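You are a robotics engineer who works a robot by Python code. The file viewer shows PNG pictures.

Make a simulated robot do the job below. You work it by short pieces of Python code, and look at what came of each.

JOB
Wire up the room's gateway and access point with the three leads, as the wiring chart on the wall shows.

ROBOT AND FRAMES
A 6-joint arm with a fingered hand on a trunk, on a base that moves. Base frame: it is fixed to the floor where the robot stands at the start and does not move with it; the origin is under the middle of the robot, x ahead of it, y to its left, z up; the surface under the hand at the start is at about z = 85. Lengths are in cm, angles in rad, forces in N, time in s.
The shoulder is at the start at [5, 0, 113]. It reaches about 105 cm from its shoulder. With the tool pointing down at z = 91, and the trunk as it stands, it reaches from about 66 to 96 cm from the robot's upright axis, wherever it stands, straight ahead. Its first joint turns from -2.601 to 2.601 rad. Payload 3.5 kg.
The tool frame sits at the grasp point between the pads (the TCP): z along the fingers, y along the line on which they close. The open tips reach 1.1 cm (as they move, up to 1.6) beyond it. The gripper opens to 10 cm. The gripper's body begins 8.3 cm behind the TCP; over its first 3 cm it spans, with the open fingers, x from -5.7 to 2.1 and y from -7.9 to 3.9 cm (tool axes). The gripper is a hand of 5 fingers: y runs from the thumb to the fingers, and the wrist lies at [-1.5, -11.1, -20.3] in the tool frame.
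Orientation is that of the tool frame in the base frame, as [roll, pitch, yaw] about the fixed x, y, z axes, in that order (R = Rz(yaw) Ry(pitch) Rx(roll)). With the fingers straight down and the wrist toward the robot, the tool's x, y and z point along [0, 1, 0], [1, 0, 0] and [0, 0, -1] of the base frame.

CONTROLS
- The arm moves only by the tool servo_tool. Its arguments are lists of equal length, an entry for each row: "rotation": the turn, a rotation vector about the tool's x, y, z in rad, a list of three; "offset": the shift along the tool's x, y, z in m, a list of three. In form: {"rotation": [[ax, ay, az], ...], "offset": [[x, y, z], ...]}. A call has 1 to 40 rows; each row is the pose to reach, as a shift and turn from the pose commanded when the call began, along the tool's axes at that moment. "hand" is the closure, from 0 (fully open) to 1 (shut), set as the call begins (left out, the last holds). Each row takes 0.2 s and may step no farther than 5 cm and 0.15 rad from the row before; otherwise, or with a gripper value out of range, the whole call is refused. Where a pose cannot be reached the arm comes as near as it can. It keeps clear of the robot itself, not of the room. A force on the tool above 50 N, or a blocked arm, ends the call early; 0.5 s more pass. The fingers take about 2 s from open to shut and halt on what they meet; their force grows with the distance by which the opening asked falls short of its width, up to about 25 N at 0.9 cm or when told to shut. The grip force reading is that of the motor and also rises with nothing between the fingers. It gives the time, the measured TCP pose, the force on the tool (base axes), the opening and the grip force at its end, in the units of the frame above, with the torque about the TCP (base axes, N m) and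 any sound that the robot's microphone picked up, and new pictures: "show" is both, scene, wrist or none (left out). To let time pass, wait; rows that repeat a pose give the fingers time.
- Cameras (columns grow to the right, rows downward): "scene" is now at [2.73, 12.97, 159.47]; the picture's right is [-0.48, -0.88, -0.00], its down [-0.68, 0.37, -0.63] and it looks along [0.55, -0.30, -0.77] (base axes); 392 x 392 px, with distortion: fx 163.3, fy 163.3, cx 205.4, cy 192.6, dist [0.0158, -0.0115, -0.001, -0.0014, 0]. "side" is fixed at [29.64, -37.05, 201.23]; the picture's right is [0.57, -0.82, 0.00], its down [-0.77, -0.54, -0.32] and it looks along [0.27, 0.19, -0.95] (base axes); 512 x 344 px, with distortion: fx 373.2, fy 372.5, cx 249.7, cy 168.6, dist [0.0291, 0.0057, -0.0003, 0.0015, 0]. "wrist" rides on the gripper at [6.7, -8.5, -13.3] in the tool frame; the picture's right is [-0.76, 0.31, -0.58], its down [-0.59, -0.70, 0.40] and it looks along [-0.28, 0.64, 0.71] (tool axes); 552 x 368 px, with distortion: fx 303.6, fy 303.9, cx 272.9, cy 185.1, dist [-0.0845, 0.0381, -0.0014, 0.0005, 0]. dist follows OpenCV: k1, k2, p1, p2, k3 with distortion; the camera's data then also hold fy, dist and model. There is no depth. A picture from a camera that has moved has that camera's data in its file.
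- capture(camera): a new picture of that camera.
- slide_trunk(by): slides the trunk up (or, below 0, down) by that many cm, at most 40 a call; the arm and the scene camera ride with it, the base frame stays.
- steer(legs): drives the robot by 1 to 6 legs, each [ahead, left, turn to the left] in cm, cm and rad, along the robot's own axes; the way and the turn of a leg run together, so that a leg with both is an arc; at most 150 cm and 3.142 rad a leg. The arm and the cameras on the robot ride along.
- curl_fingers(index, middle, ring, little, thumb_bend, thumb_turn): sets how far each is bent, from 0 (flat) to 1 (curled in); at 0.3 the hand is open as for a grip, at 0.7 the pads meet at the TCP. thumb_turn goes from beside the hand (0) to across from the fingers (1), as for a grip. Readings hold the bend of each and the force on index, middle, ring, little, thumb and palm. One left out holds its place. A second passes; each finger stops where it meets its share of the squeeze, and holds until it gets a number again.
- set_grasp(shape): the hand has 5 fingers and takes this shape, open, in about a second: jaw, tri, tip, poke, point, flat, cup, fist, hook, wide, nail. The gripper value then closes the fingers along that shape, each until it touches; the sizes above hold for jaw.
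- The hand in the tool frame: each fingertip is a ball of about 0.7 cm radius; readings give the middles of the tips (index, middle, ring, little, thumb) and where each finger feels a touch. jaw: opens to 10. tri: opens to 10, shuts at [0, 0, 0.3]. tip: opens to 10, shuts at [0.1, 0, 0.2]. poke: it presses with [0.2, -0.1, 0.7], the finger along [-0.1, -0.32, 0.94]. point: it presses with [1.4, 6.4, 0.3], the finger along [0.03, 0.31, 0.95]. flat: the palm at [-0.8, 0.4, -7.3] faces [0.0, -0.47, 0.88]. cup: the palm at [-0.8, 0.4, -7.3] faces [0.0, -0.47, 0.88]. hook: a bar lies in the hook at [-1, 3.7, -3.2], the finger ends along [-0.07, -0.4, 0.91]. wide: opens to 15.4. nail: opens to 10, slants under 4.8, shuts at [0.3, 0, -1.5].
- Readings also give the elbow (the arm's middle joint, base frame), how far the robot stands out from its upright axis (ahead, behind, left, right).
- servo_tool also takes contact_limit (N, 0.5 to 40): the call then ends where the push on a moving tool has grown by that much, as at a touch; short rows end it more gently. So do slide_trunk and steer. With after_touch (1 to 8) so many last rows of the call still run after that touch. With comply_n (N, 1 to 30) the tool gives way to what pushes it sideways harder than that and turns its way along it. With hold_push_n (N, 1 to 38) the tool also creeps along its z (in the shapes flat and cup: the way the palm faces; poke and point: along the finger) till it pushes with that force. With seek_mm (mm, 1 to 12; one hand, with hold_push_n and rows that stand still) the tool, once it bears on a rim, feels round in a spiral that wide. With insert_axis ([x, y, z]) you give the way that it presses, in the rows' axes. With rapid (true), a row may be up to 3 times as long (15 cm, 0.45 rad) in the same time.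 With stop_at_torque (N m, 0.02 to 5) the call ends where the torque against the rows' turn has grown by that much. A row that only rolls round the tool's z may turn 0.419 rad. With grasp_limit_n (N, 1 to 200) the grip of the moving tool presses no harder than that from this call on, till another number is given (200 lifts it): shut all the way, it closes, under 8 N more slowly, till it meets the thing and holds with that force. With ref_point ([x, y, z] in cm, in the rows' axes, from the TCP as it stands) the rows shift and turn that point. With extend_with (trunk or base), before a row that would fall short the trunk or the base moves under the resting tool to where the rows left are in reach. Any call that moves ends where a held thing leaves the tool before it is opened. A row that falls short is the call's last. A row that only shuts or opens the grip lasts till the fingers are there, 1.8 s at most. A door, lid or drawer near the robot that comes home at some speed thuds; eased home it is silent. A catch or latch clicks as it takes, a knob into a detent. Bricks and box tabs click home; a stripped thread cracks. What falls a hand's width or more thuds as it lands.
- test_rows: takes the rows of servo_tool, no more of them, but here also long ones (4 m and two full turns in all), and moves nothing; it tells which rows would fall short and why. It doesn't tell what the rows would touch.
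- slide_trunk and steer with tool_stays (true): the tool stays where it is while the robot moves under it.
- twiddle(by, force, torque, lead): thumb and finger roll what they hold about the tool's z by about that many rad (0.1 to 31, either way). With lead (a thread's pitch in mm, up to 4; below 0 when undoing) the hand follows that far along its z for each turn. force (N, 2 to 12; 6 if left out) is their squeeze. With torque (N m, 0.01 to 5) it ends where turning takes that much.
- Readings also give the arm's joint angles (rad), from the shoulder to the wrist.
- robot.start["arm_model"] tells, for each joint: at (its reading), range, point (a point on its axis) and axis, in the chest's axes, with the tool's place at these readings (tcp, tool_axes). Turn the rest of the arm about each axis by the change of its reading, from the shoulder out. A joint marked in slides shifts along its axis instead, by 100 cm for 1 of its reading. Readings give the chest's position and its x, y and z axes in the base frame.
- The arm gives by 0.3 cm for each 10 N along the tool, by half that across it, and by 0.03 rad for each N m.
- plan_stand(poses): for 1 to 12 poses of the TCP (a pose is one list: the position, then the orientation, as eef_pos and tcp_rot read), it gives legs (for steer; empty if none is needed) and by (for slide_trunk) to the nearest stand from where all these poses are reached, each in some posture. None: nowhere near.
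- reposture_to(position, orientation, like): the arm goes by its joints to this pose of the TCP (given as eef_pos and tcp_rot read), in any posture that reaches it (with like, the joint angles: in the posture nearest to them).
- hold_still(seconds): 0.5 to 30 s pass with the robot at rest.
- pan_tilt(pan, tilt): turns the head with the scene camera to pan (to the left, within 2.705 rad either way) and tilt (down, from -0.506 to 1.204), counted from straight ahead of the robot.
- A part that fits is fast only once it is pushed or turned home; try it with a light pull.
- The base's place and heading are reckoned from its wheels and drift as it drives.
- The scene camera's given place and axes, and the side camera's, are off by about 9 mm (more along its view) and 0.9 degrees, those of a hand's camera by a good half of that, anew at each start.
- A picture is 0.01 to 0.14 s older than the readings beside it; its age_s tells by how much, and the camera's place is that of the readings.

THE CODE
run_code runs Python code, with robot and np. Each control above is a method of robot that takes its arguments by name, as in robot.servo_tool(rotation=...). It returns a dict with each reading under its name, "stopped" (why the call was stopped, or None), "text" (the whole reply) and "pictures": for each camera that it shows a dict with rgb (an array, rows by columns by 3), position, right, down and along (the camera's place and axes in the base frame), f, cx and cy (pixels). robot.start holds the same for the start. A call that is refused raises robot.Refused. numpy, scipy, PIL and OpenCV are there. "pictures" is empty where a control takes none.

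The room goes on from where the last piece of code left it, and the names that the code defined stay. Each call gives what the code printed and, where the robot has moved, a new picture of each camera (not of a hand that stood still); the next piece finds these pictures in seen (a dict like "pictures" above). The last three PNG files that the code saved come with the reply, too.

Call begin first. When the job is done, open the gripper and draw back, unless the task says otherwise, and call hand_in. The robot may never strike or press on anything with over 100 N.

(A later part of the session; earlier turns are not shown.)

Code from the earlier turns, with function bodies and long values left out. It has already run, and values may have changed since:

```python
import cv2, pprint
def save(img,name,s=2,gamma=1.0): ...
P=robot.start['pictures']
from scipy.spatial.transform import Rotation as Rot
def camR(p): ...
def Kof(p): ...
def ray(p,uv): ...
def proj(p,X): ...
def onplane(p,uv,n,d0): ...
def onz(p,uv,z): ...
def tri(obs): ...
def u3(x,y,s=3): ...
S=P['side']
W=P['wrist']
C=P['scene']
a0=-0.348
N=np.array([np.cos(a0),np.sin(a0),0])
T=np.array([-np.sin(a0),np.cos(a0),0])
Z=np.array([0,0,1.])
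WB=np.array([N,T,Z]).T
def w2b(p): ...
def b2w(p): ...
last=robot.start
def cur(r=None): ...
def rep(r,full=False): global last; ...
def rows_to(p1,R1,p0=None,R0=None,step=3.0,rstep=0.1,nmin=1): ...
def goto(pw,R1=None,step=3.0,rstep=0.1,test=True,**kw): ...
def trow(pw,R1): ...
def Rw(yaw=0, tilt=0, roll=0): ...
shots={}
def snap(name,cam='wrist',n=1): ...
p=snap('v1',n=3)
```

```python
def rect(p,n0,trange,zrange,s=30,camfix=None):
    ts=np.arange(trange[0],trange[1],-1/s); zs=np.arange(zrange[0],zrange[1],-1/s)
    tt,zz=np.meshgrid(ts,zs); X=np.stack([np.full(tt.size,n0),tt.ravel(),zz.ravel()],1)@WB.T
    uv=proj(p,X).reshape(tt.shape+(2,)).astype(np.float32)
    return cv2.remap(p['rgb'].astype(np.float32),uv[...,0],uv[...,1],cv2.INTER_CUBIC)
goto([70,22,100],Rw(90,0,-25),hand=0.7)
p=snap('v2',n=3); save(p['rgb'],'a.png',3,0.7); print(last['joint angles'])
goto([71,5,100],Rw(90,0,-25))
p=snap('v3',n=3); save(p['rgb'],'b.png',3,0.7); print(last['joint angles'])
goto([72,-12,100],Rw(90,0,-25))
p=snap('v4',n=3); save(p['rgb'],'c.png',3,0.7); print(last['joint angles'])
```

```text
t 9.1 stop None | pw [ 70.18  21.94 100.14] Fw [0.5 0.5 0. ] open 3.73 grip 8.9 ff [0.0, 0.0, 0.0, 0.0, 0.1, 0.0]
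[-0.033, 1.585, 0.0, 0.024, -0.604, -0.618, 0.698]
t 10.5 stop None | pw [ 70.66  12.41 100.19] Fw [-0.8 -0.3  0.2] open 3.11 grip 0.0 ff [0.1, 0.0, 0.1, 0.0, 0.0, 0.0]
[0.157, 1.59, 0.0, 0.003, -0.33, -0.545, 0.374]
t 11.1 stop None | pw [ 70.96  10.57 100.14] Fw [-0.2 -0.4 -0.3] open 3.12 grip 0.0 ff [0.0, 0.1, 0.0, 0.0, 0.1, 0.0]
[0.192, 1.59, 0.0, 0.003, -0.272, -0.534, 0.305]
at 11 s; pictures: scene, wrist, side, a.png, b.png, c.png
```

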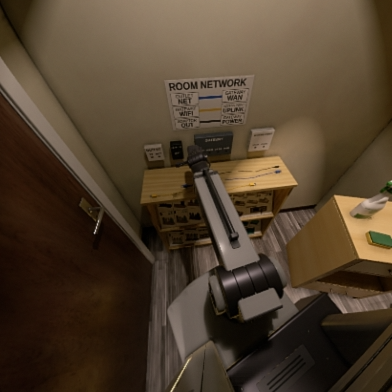

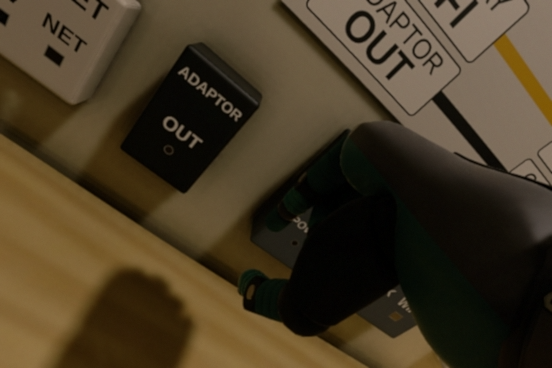

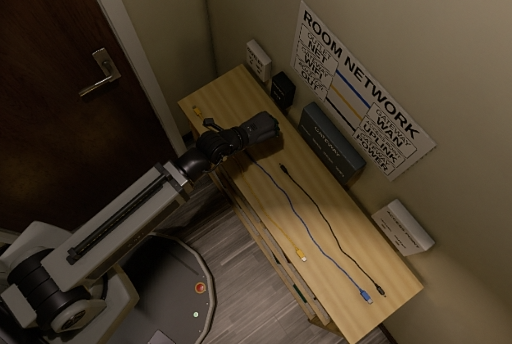

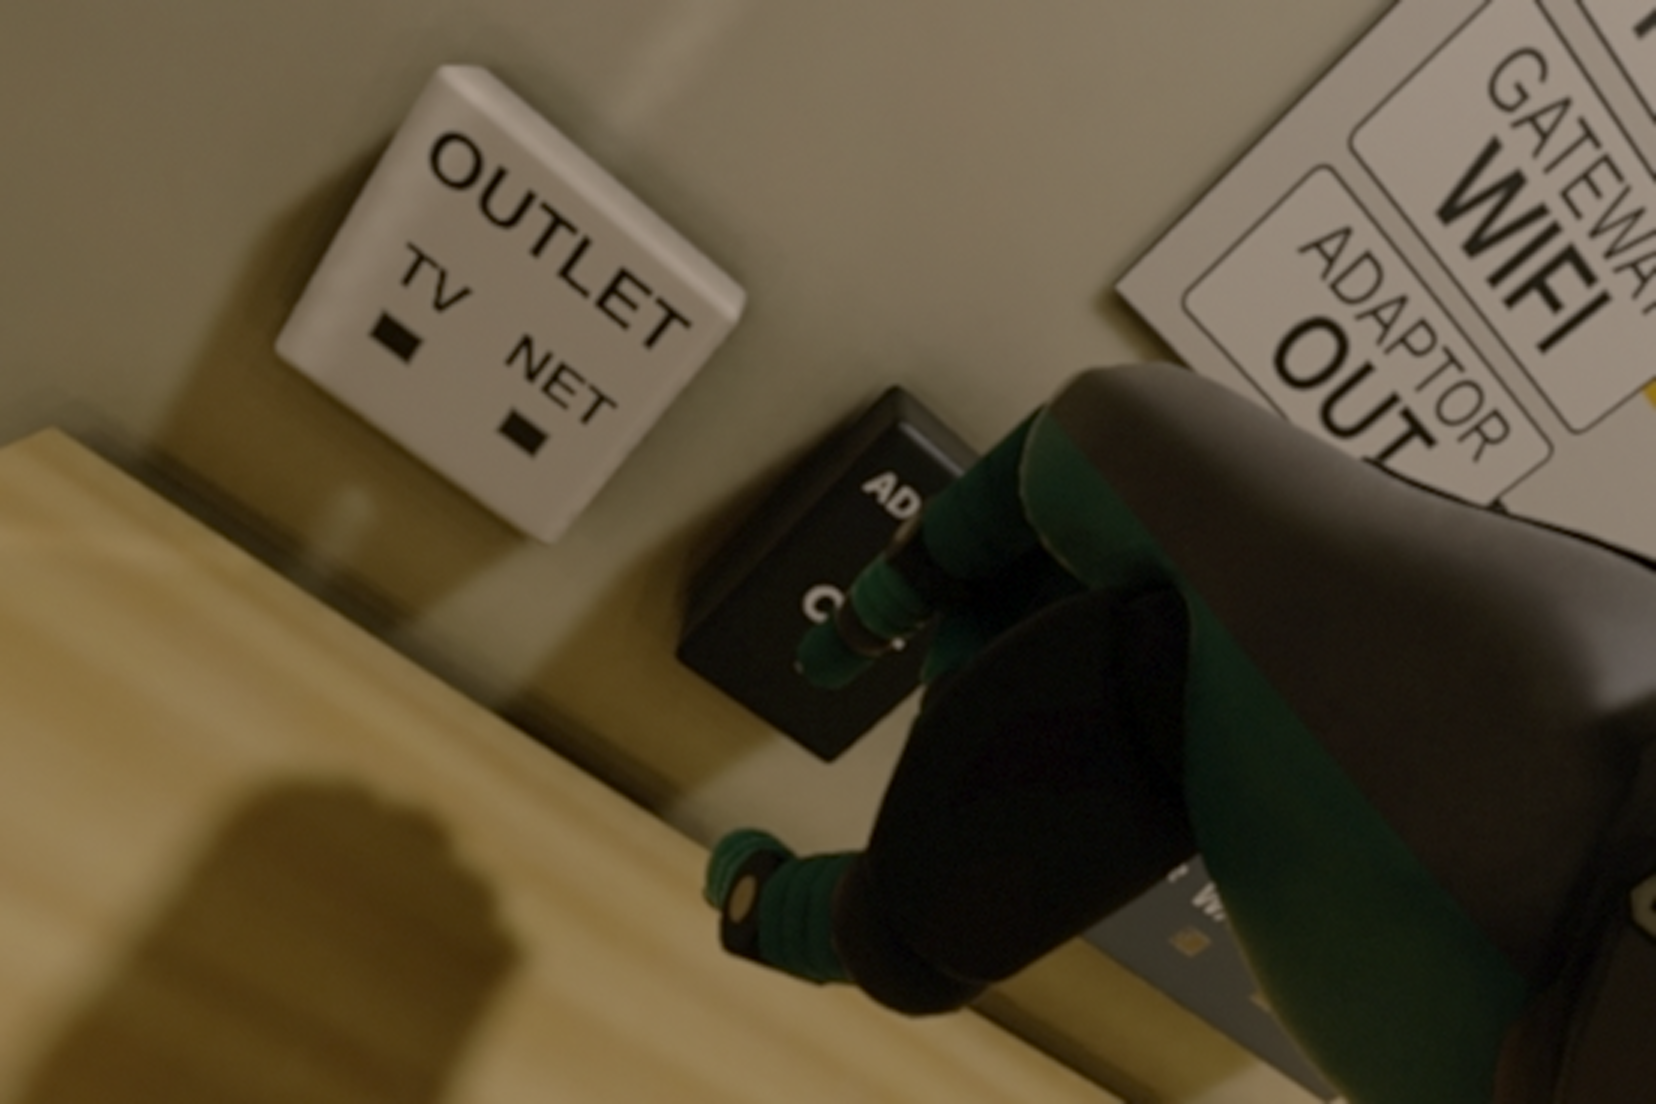

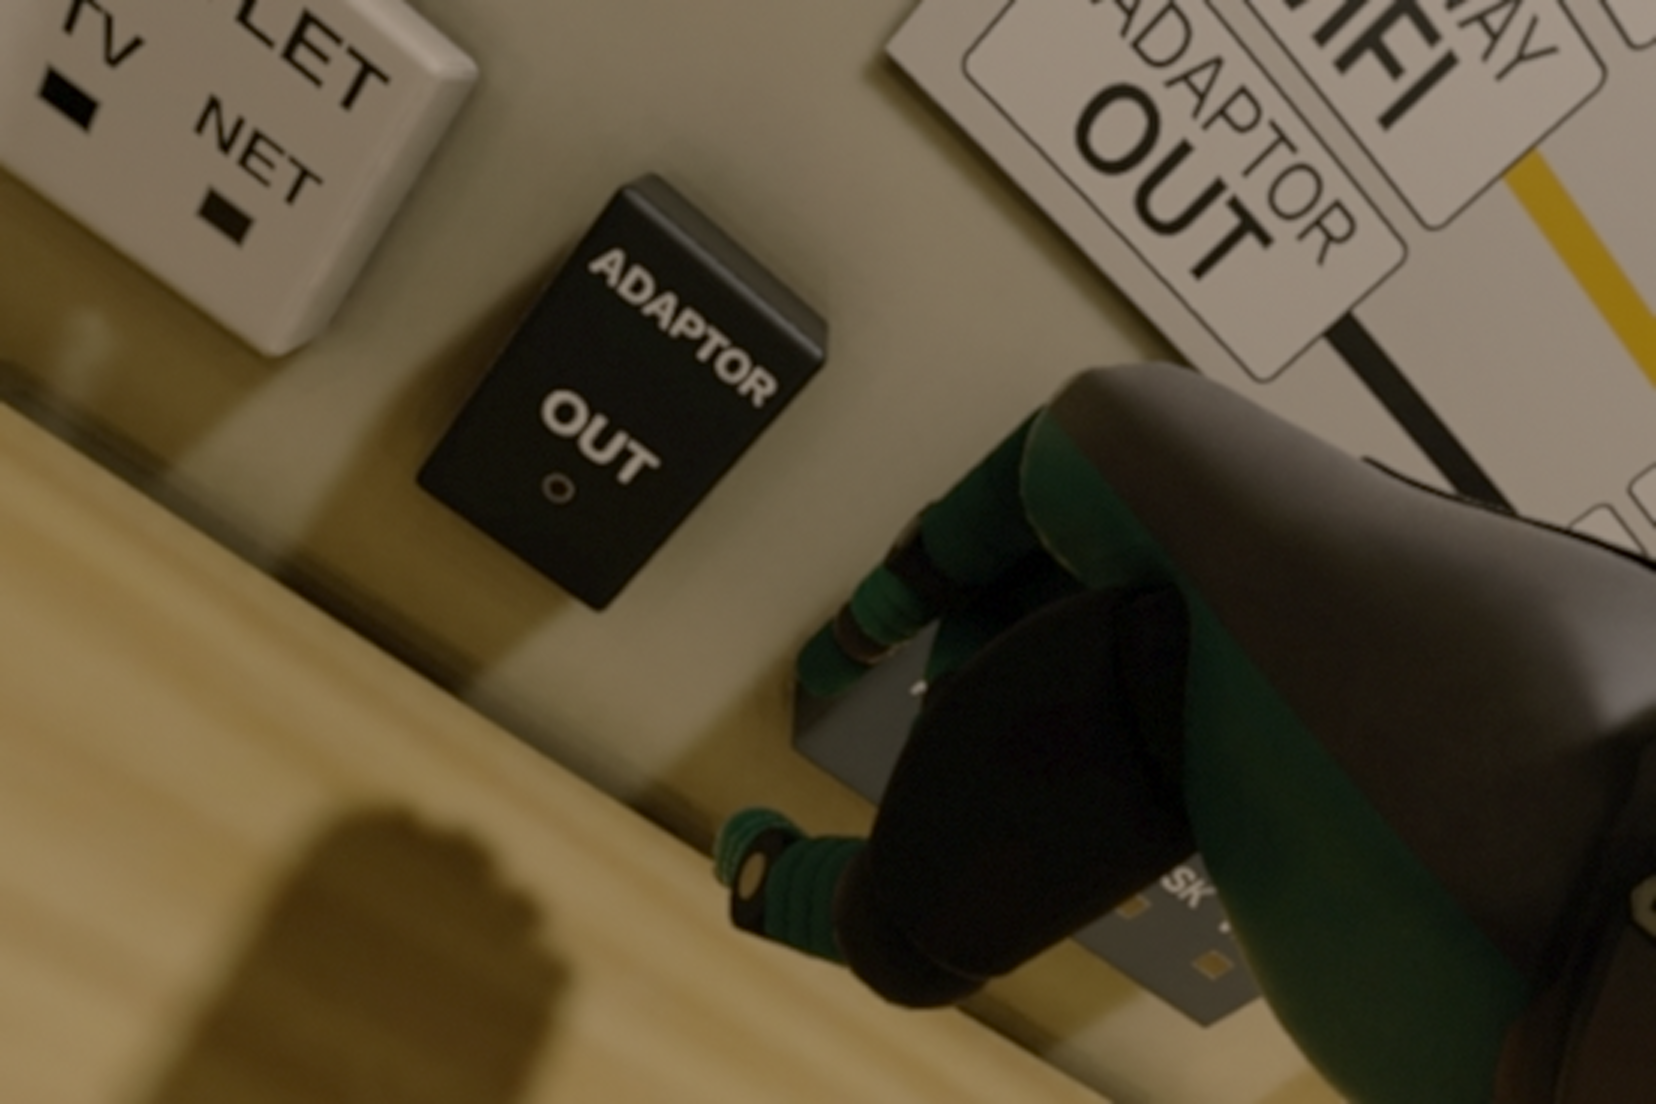

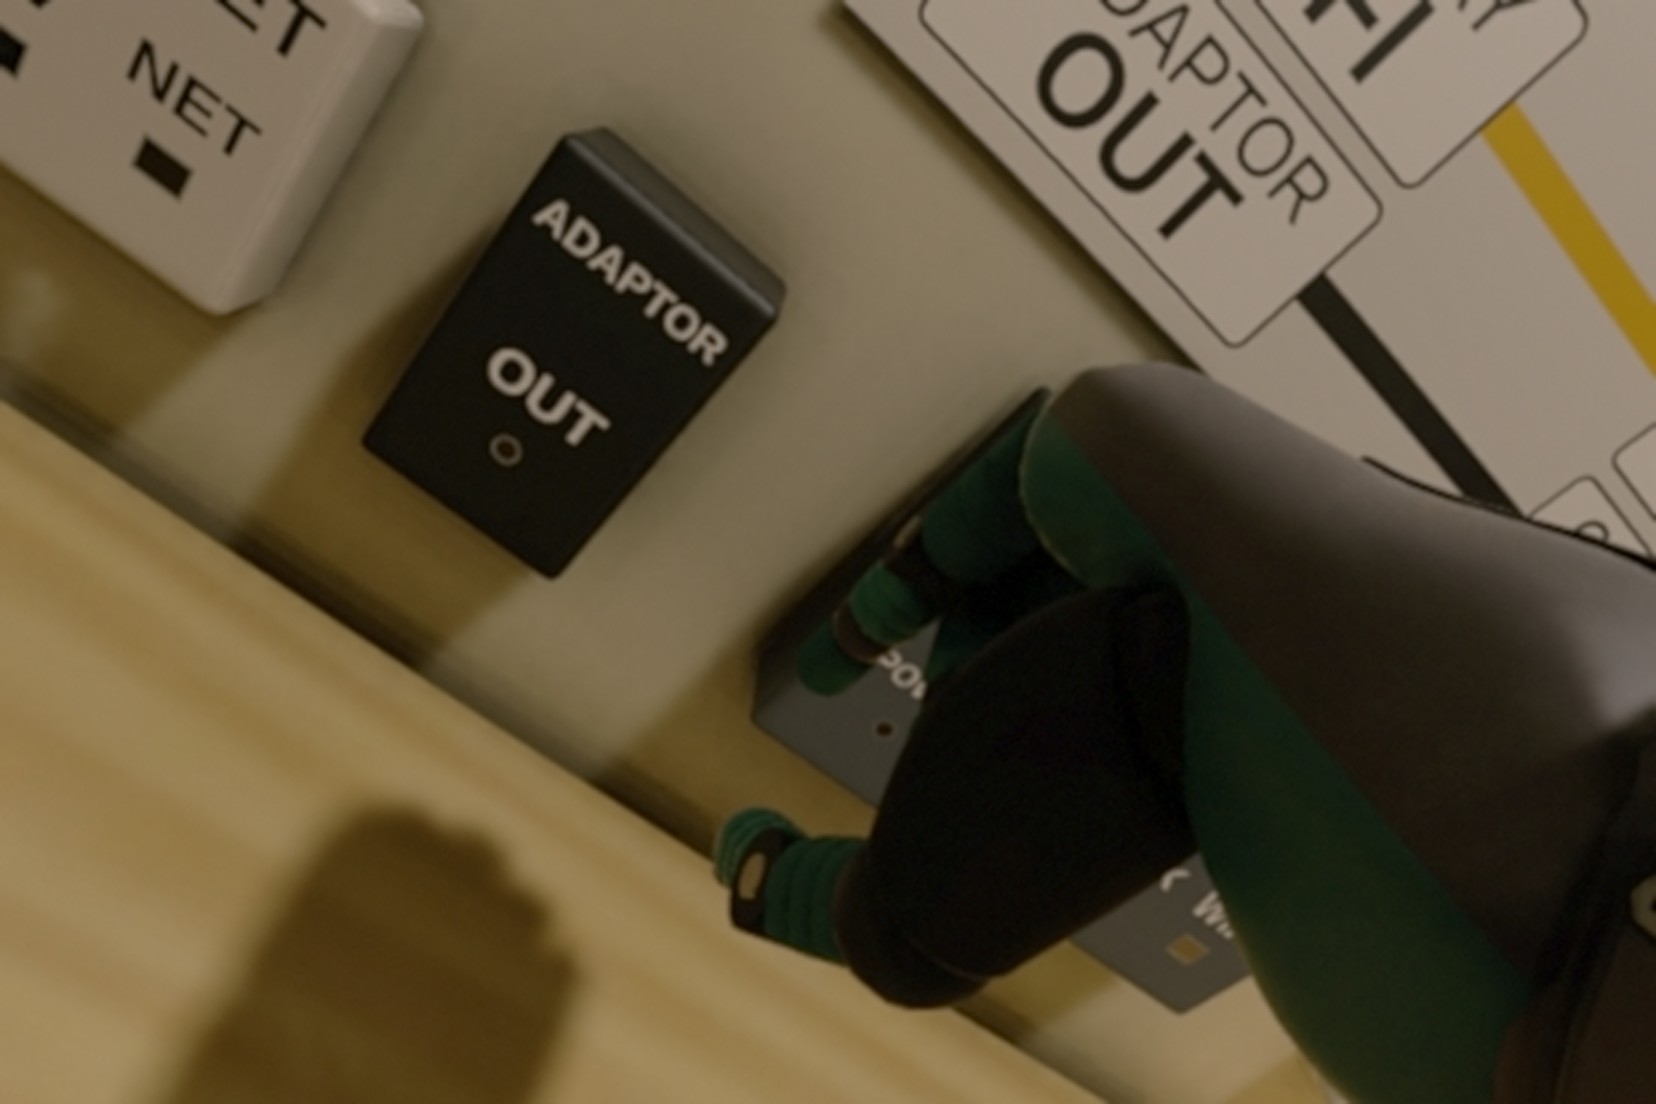

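```python
print(last['text'])
def wristc(pw,R): return w2b(pw)+R@np.array([-1.5,-11.1,-20.3])
def reach(pw,R):
    w=wristc(pw,R); ch=np.array(last['chest position']); hd=last['robot x, y, heading'][2]
    sh=ch+np.array([5.1*np.cos(hd),5.1*np.sin(hd),0]); return np.linalg.norm(w-sh).round(1),b2w(w).round(1)
print(reach(b2w(cur()[0]),cur()[1]))
_goto=goto
def goto(pw,R1=None,step=3.0,rstep=0.1,test=True,**kw):
    p0,R0=cur()
    if R1 is None: R1=R0
    ro,of=rows_to(w2b(pw),R1,step=step,rstep=rstep)
    if len(ro)>40:
        k=len(ro)//2
        pm=p0+R0@np.array(of[k])*100; Rm=R0@Rot.from_rotvec(ro[k]).as_matrix()
        r=goto(b2w(pm),Rm,step,rstep,test,**kw)
        if r['stopped']: return r
        return goto(pw,R1,step,rstep,test,**kw)
    if test:
        tx=robot.test_rows(rotation=ro,offset=of)['text']
        if not tx.startswith('every row is in reach'): raise RuntimeError(tx)
    r=rep(robot.servo_tool(rotation=ro,offset=of,**kw))
    ex=[l for l in r['text'].split('\n') if l.split(':')[0] not in KNOWN]
    if ex: print('   >>',ex)
    return r
KNOWN={'t','eef_pos','tcp_rot','wrist_force','wrist_torque','opening','grip_force','shape','bend','finger forces','fingertips','joint angles','elbow','trunk travel left (down, up)','robot x, y, heading','stands out','chest position','chest axes','head pan, tilt'}
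for pw,R in [([73,-4,100],Rw(70,0,-15)),([73,-14,100],Rw(80,0,-15)),([73,-40,100],Rw(90,0,-20))]: print(reach(pw,R))
goto([73,-5,100],Rw(70,0,-15))
p=snap('v5',n=3); save(p['rgb'],'a.png',3,0.7); print(last['joint angles'])
goto([73,-16,100],Rw(80,0,-15))
p=snap('v6',n=3); save(p['rgb'],'b.png',3,0.7); print(last['joint angles'])
goto([73,-42,100],Rw(90,0,-20))
p=snap('v7',n=3); save(p['rgb'],'c.png',3,0.7); print(last['joint angles'])
```

```text
t: 11.1
eef_pos: [70.31, -14.26, 100.14]
tcp_rot: [2.711, 0.004, 1.224]
wrist_force: [-0.3, -0.3, -0.3]
wrist_torque: [0.01, 0.0, -0.01]
opening: 3.12
grip_force: 0.0
shape: tip
bend: [0.58, 0.91, 0.93, 0.96, 0.58, 1.0]
finger forces: [0.0, 0.1, 0.0, 0.0, 0.1, 0.0]
fingertips: [[-0.02, 2.15, 0.48], [-0.94, -1.16, -3.25], [-2.28, -1.71, -4.05], [-3.32, -1.63, -4.83], [0.02, -2.3, 0.3]]
joint angles: [0.192, 1.59, 0.0, 0.003, -0.272, -0.534, 0.305]
elbow: [42.67, -7.44, 113.87]
out of reach, approached as far as the arm can: row 1 (row 1: joint 3 at its end (1 is at the shoulder); short by 1.0 cm and 0.0 rad)
joints allow a turn about the tool's z of: [2.793, 0.0]
trunk travel left (down, up): [-62.5, 8.5]
robot x, y, heading: [-0.07, -0.1, 0.001]
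stands out: [73.4, 31.0, 31.0, 31.0]
chest position: [-0.22, 0.05, 112.86]
chest axes: [[1.0, 0.0001, 0.0008], [-0.0001, 1.0, -0.0004], [-0.0008, 0.0004, 1.0]]
head pan, tilt: [-0.503, 0.887]
(np.float64(48.4), array([ 52.4,   9.1, 114. ]))
(np.float64(53.1), array([ 57.5,   0.1, 116.7]))
(np.float64(54.5), array([ 57. , -12.7, 116.7]))
(np.float64(66.9), array([ 55.6, -41.5, 115.3]))
t 12.9 stop None | pw [72.97 -4.75 99.85] Fw [ 0.2  0.1 -0.7] open 3.12 grip 0.0 ff [0.0, 0.0, 0.0, 0.0, 0.1, 0.0]
   >> ["joints allow a turn about the tool's z of: [2.269, -2.793]"]
[0.394, 1.639, 0.0, 0.051, -0.337, -0.787, 0.44]
t 14.1 stop None | pw [ 73.06 -15.92 100.08] Fw [ 0.4 -0.1  0.8] open 3.12 grip 0.2 ff [0.1, 0.1, 0.0, 0.0, 0.0, 0.0]
   >> ["joints allow a turn about the tool's z of: [2.618, -2.443]"]
[0.651, 1.639, 0.0, 0.07, 0.155, -0.738, -0.199]
t 16.9 stop None | pw [ 73.12 -42.17 100.05] Fw [-0.1 -0.4  0. ] open 3.12 grip 0.1 ff [0.0, 0.0, 0.0, 0.1, 0.0, 0.1]
   >> ["joints allow a turn about the tool's z of: [2.793, -1.222]"]
[1.073, 1.606, 0.0, 0.204, 0.775, -0.918, -0.99]
at 17 s; pictures: scene, wrist, side, a.png, b.png, c.png
```

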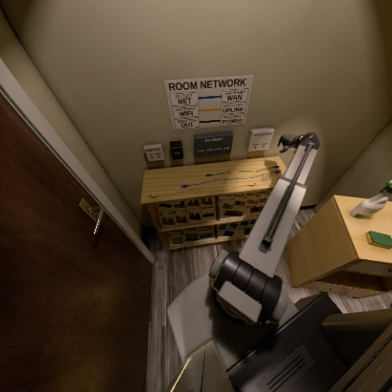

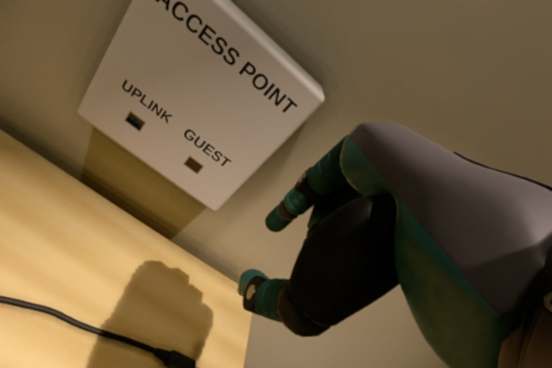

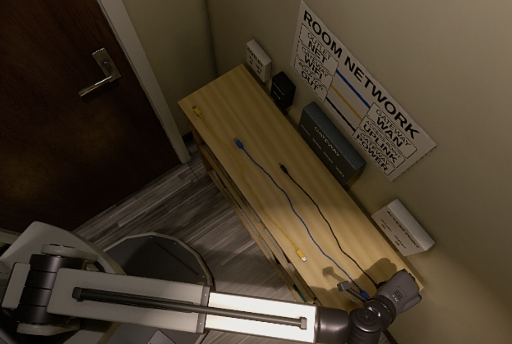

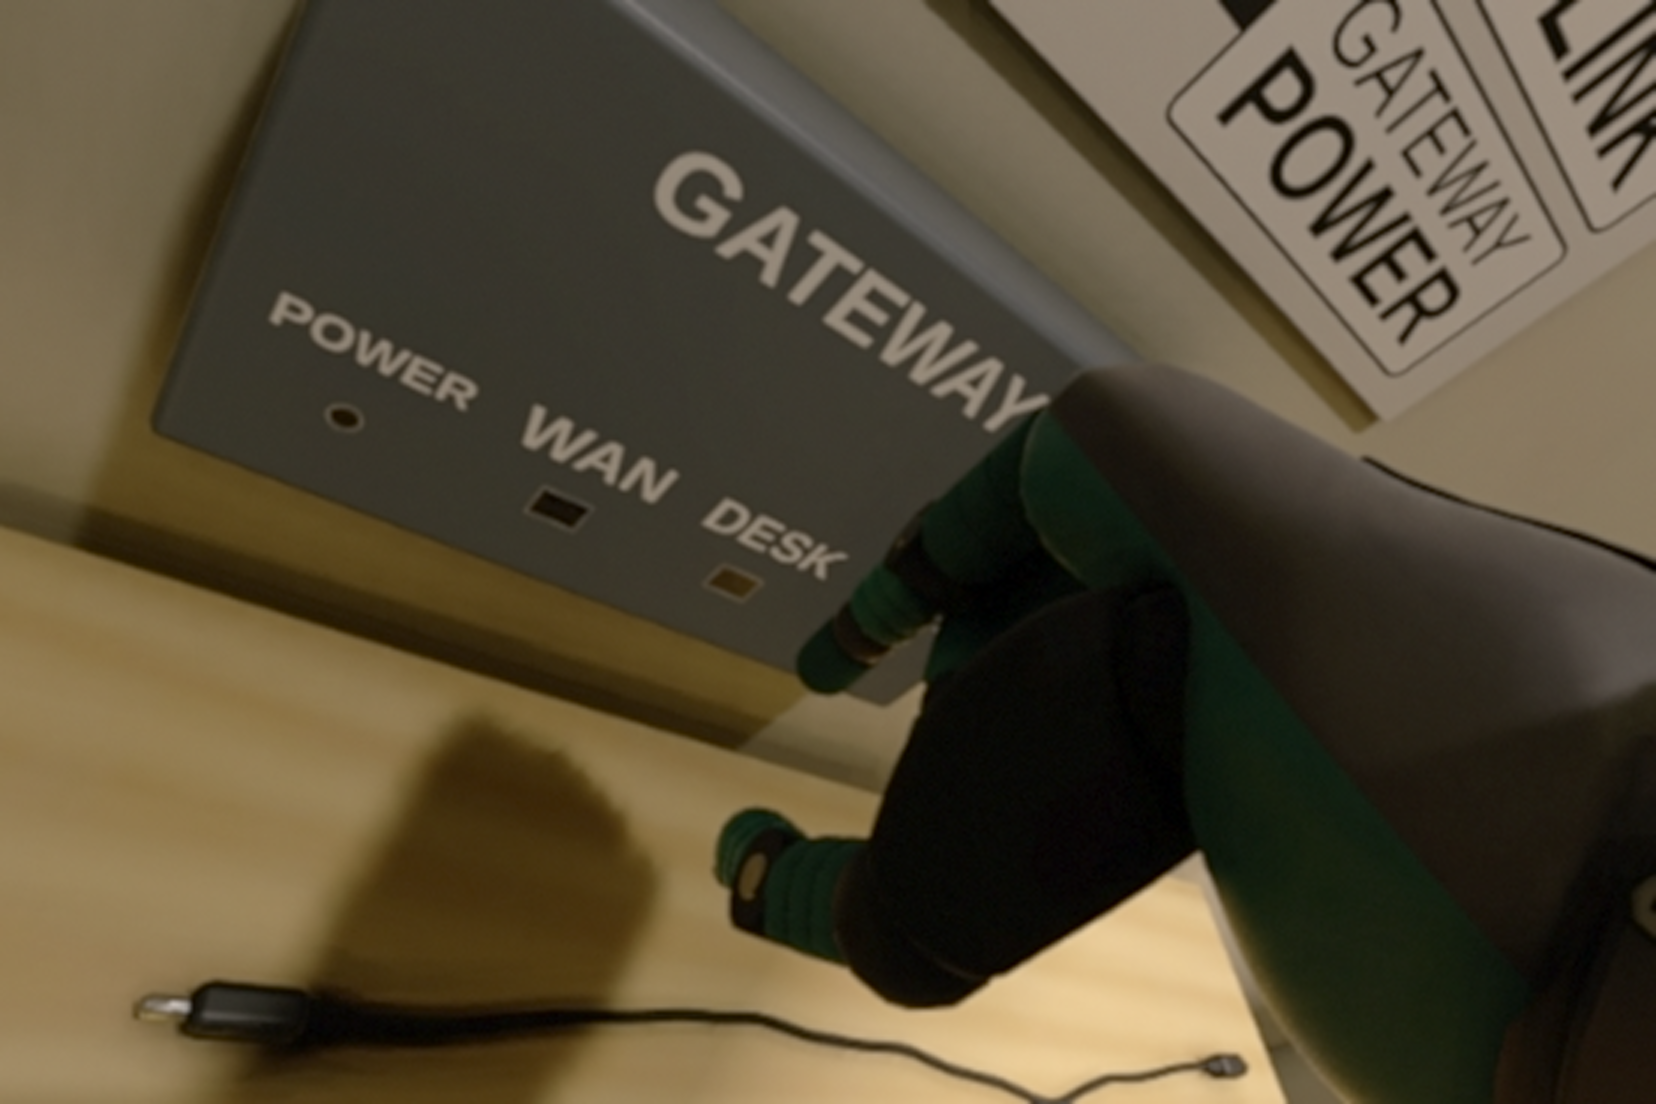

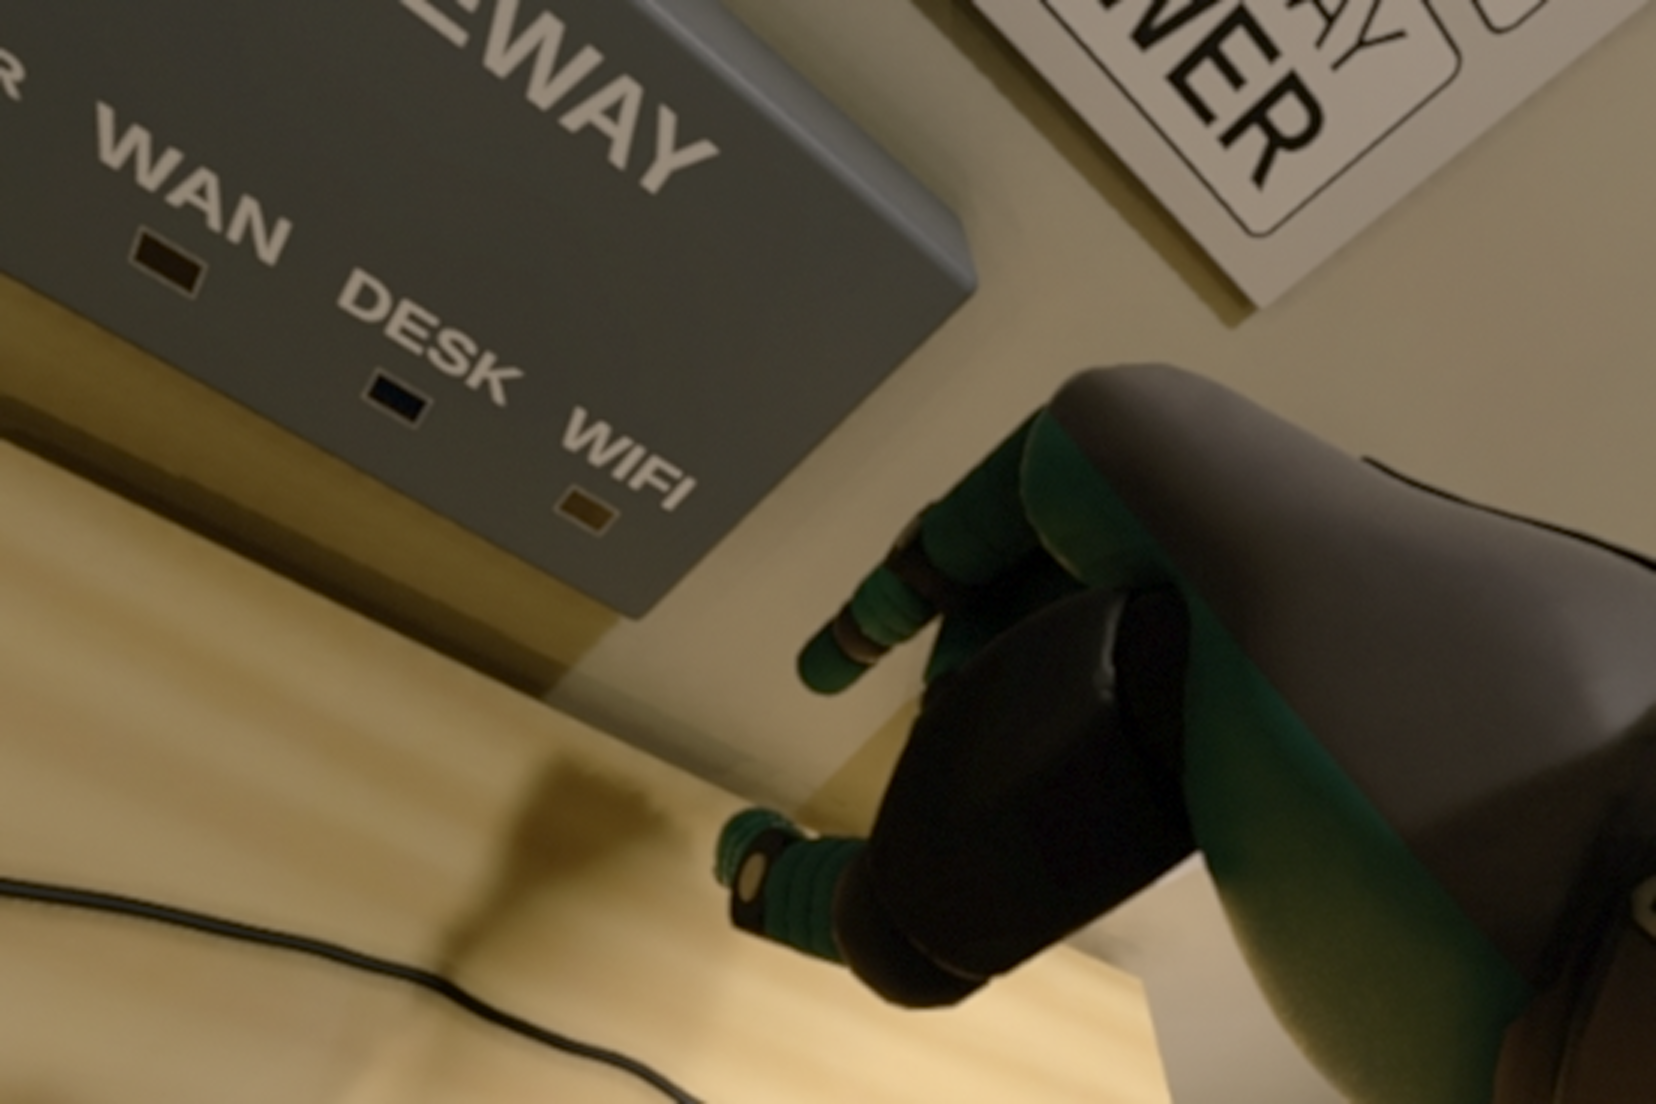

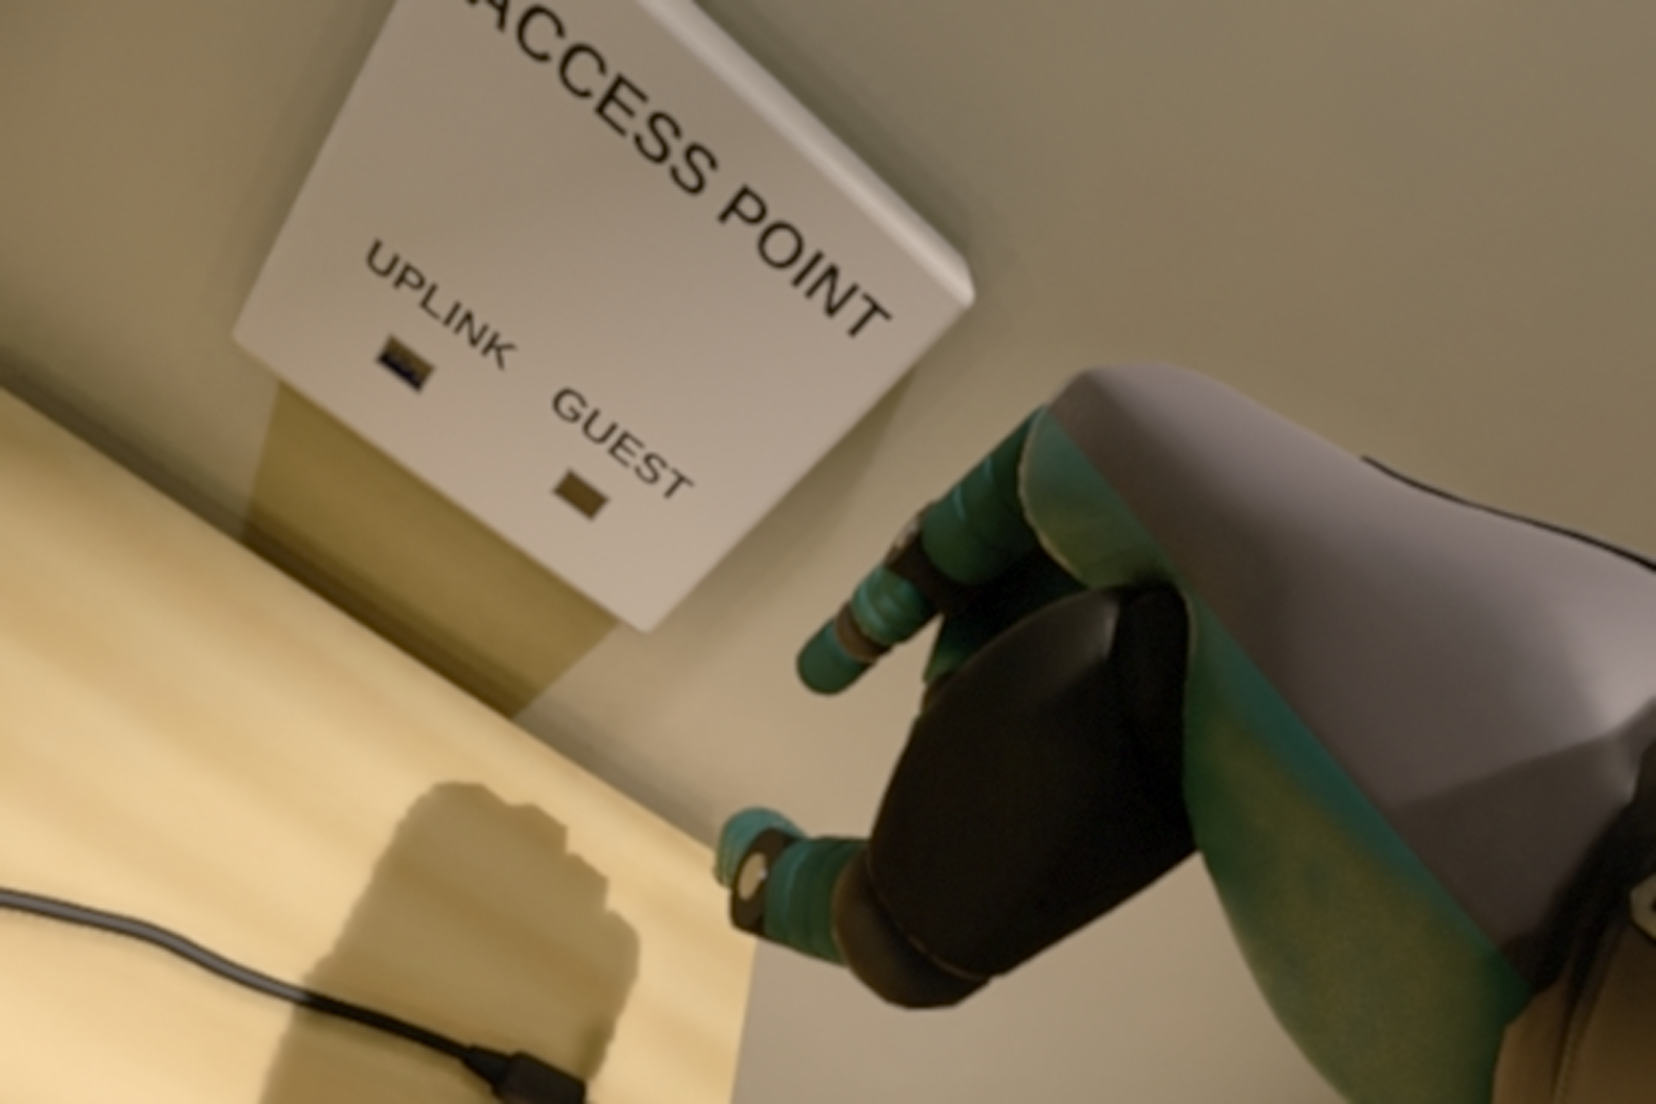

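```python
KNOWN.add("joints allow a turn about the tool's z of")
ps=snap('side0','side',n=4); pc=snap('scene0','scene',n=4)
im1=rect(ps,86,(25,-35),(142,88),s=14); im2=rect(pc,86,(25,-35),(142,88),s=14)
save(np.hstack([im1,im2]).clip(0,255),'a.png',1,0.7)
obs={'NET':[('v1',454,253),('v2',524,433),('v3',225,217),('v4',162,168)],
'TV':[('v1',349,170),('v2',395,338),('v3',68,99)],
'OUT':[('v1',691,465),('v3',558,488),('v4',506,449)],
'POWER':[('v4',884,729),('v5',344,416)],
'WAN':[('v2',1190,942),('v5',558,509),('v6',168,262)],
'DESK':[('v5',733,583),('v6',397,398)],
'WIFI':[('v3',1212,965),('v4',1187,949),('v6',587,510)]}
for k,o in obs.items():
    X,e=tri([(shots[s],u3(x,y)) for s,x,y in o]); print(k,b2w(X),e)
print(b2w(onplane(shots['v7'],u3(405,364),N,82)))
print(b2w(onplane(shots['v7'],u3(580,495),N,82)))
```

```text
NET [81.589 29.85  95.463] [[0.0, -1.1], [1.7, -0.2], [0.0, 0.6], [-2.3, 0.9]]
TV [81.549 34.216 95.412] [[-0.8, -0.9], [1.5, -0.0], [-0.7, 1.3]]
OUT [80.155 18.677 95.821] [[0.1, -0.1], [1.0, -0.1], [-1.1, 0.2]]
POWER [81.404  3.953 95.009] [[-0.1, 1.2], [-0.2, -1.7]]
WAN [81.184 -1.317 94.949] [[0.9, -0.0], [-1.9, -0.8], [1.2, 1.5]]
DESK [80.762 -6.677 95.311] [[0.2, -0.3], [-0.2, 0.3]]
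WIFI [ 81.286 -11.986  95.03 ] [[-0.2, 0.0], [-0.1, 0.9], [0.4, -1.3]]
[ 82.    -31.155  95.058]
[ 82.    -36.756  95.03 ]
at 17 s; pictures: a.png
```

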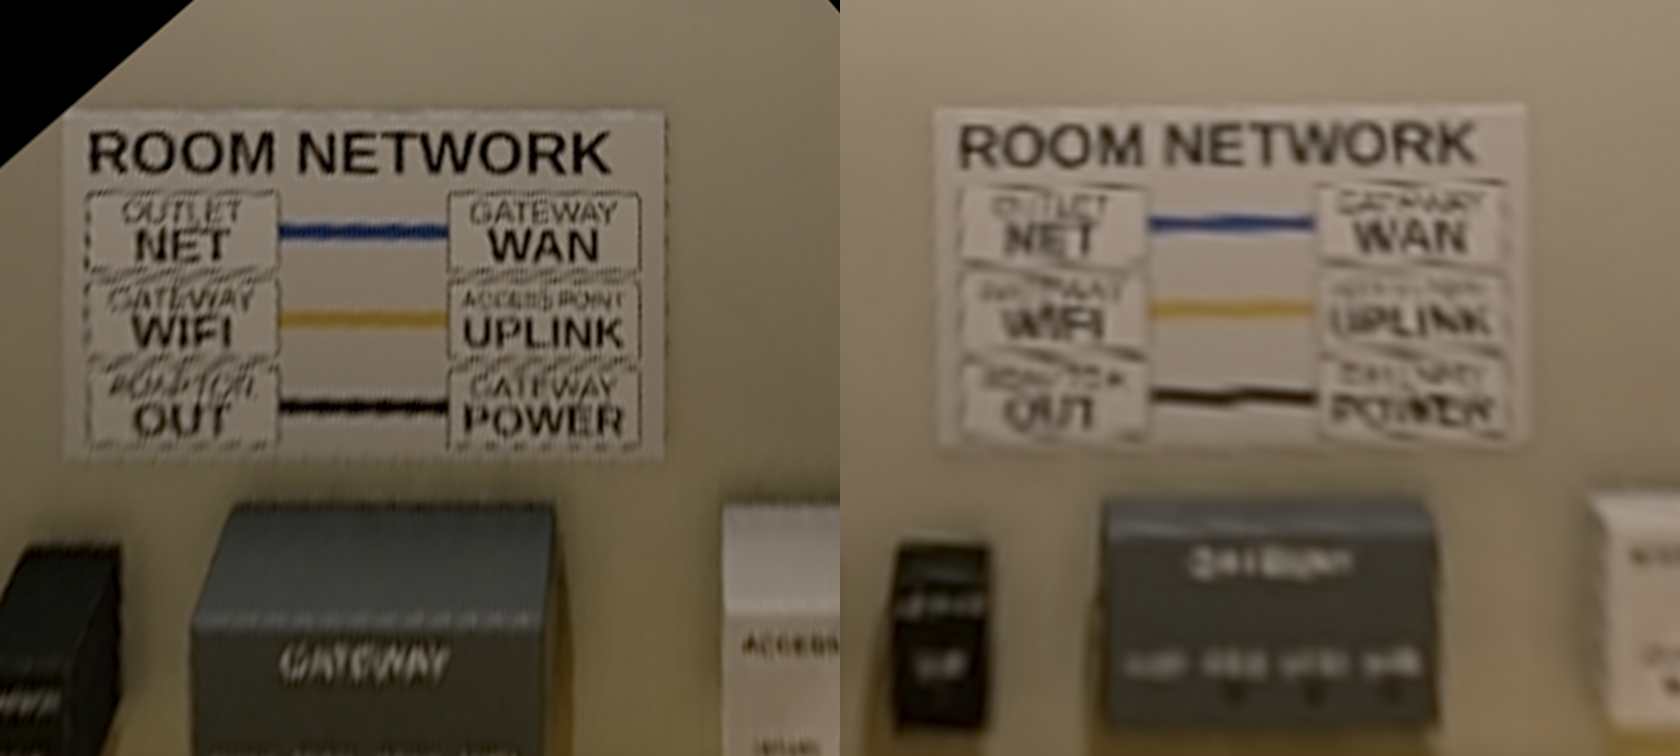

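```python
goto([70,-30,100],Rw(45,20,0))
p=snap('v8',n=3); save(p['rgb'],'a.png',3,0.7); print(last['joint angles'])
goto([73,-28,97],Rw(0,45,0))
p=snap('v9',n=3); save(p['rgb'],'b.png',3,0.7); print(last['joint angles'])
goto([73,-4,97],Rw(0,45,0))
p=snap('v10',n=3); save(p['rgb'],'c.png',3,0.7); print(last['joint angles'])
```

```text
t 19.3 stop None | pw [ 70.06 -29.88 100.02] Fw [0.6 0.  0.2] open 3.12 grip 0.0 ff [0.0, 0.0, 0.0, 0.0, 0.0, 0.0]
[0.867, 1.665, 0.0, 0.117, 0.124, -0.953, 0.353]
t 22.2 stop None | pw [ 73.02 -28.11  96.94] Fw [ 0.  -0.6  0.6] open 3.12 grip 0.1 ff [0.0, 0.1, 0.0, 0.1, 0.0, 0.1]
[0.684, 1.52, 0.0, 0.082, -0.637, -0.71, 1.824]
t 24.6 stop None | pw [72.96 -3.64 97.12] Fw [-0.9 -0.  -0.5] open 3.12 grip 0.1 ff [0.0, 0.1, 0.0, 0.0, 0.0, 0.0]
[0.241, 1.522, 0.0, 0.052, -0.885, -1.018, 2.241]
at 25 s; pictures: scene, wrist, side, a.png, b.png, c.png
```

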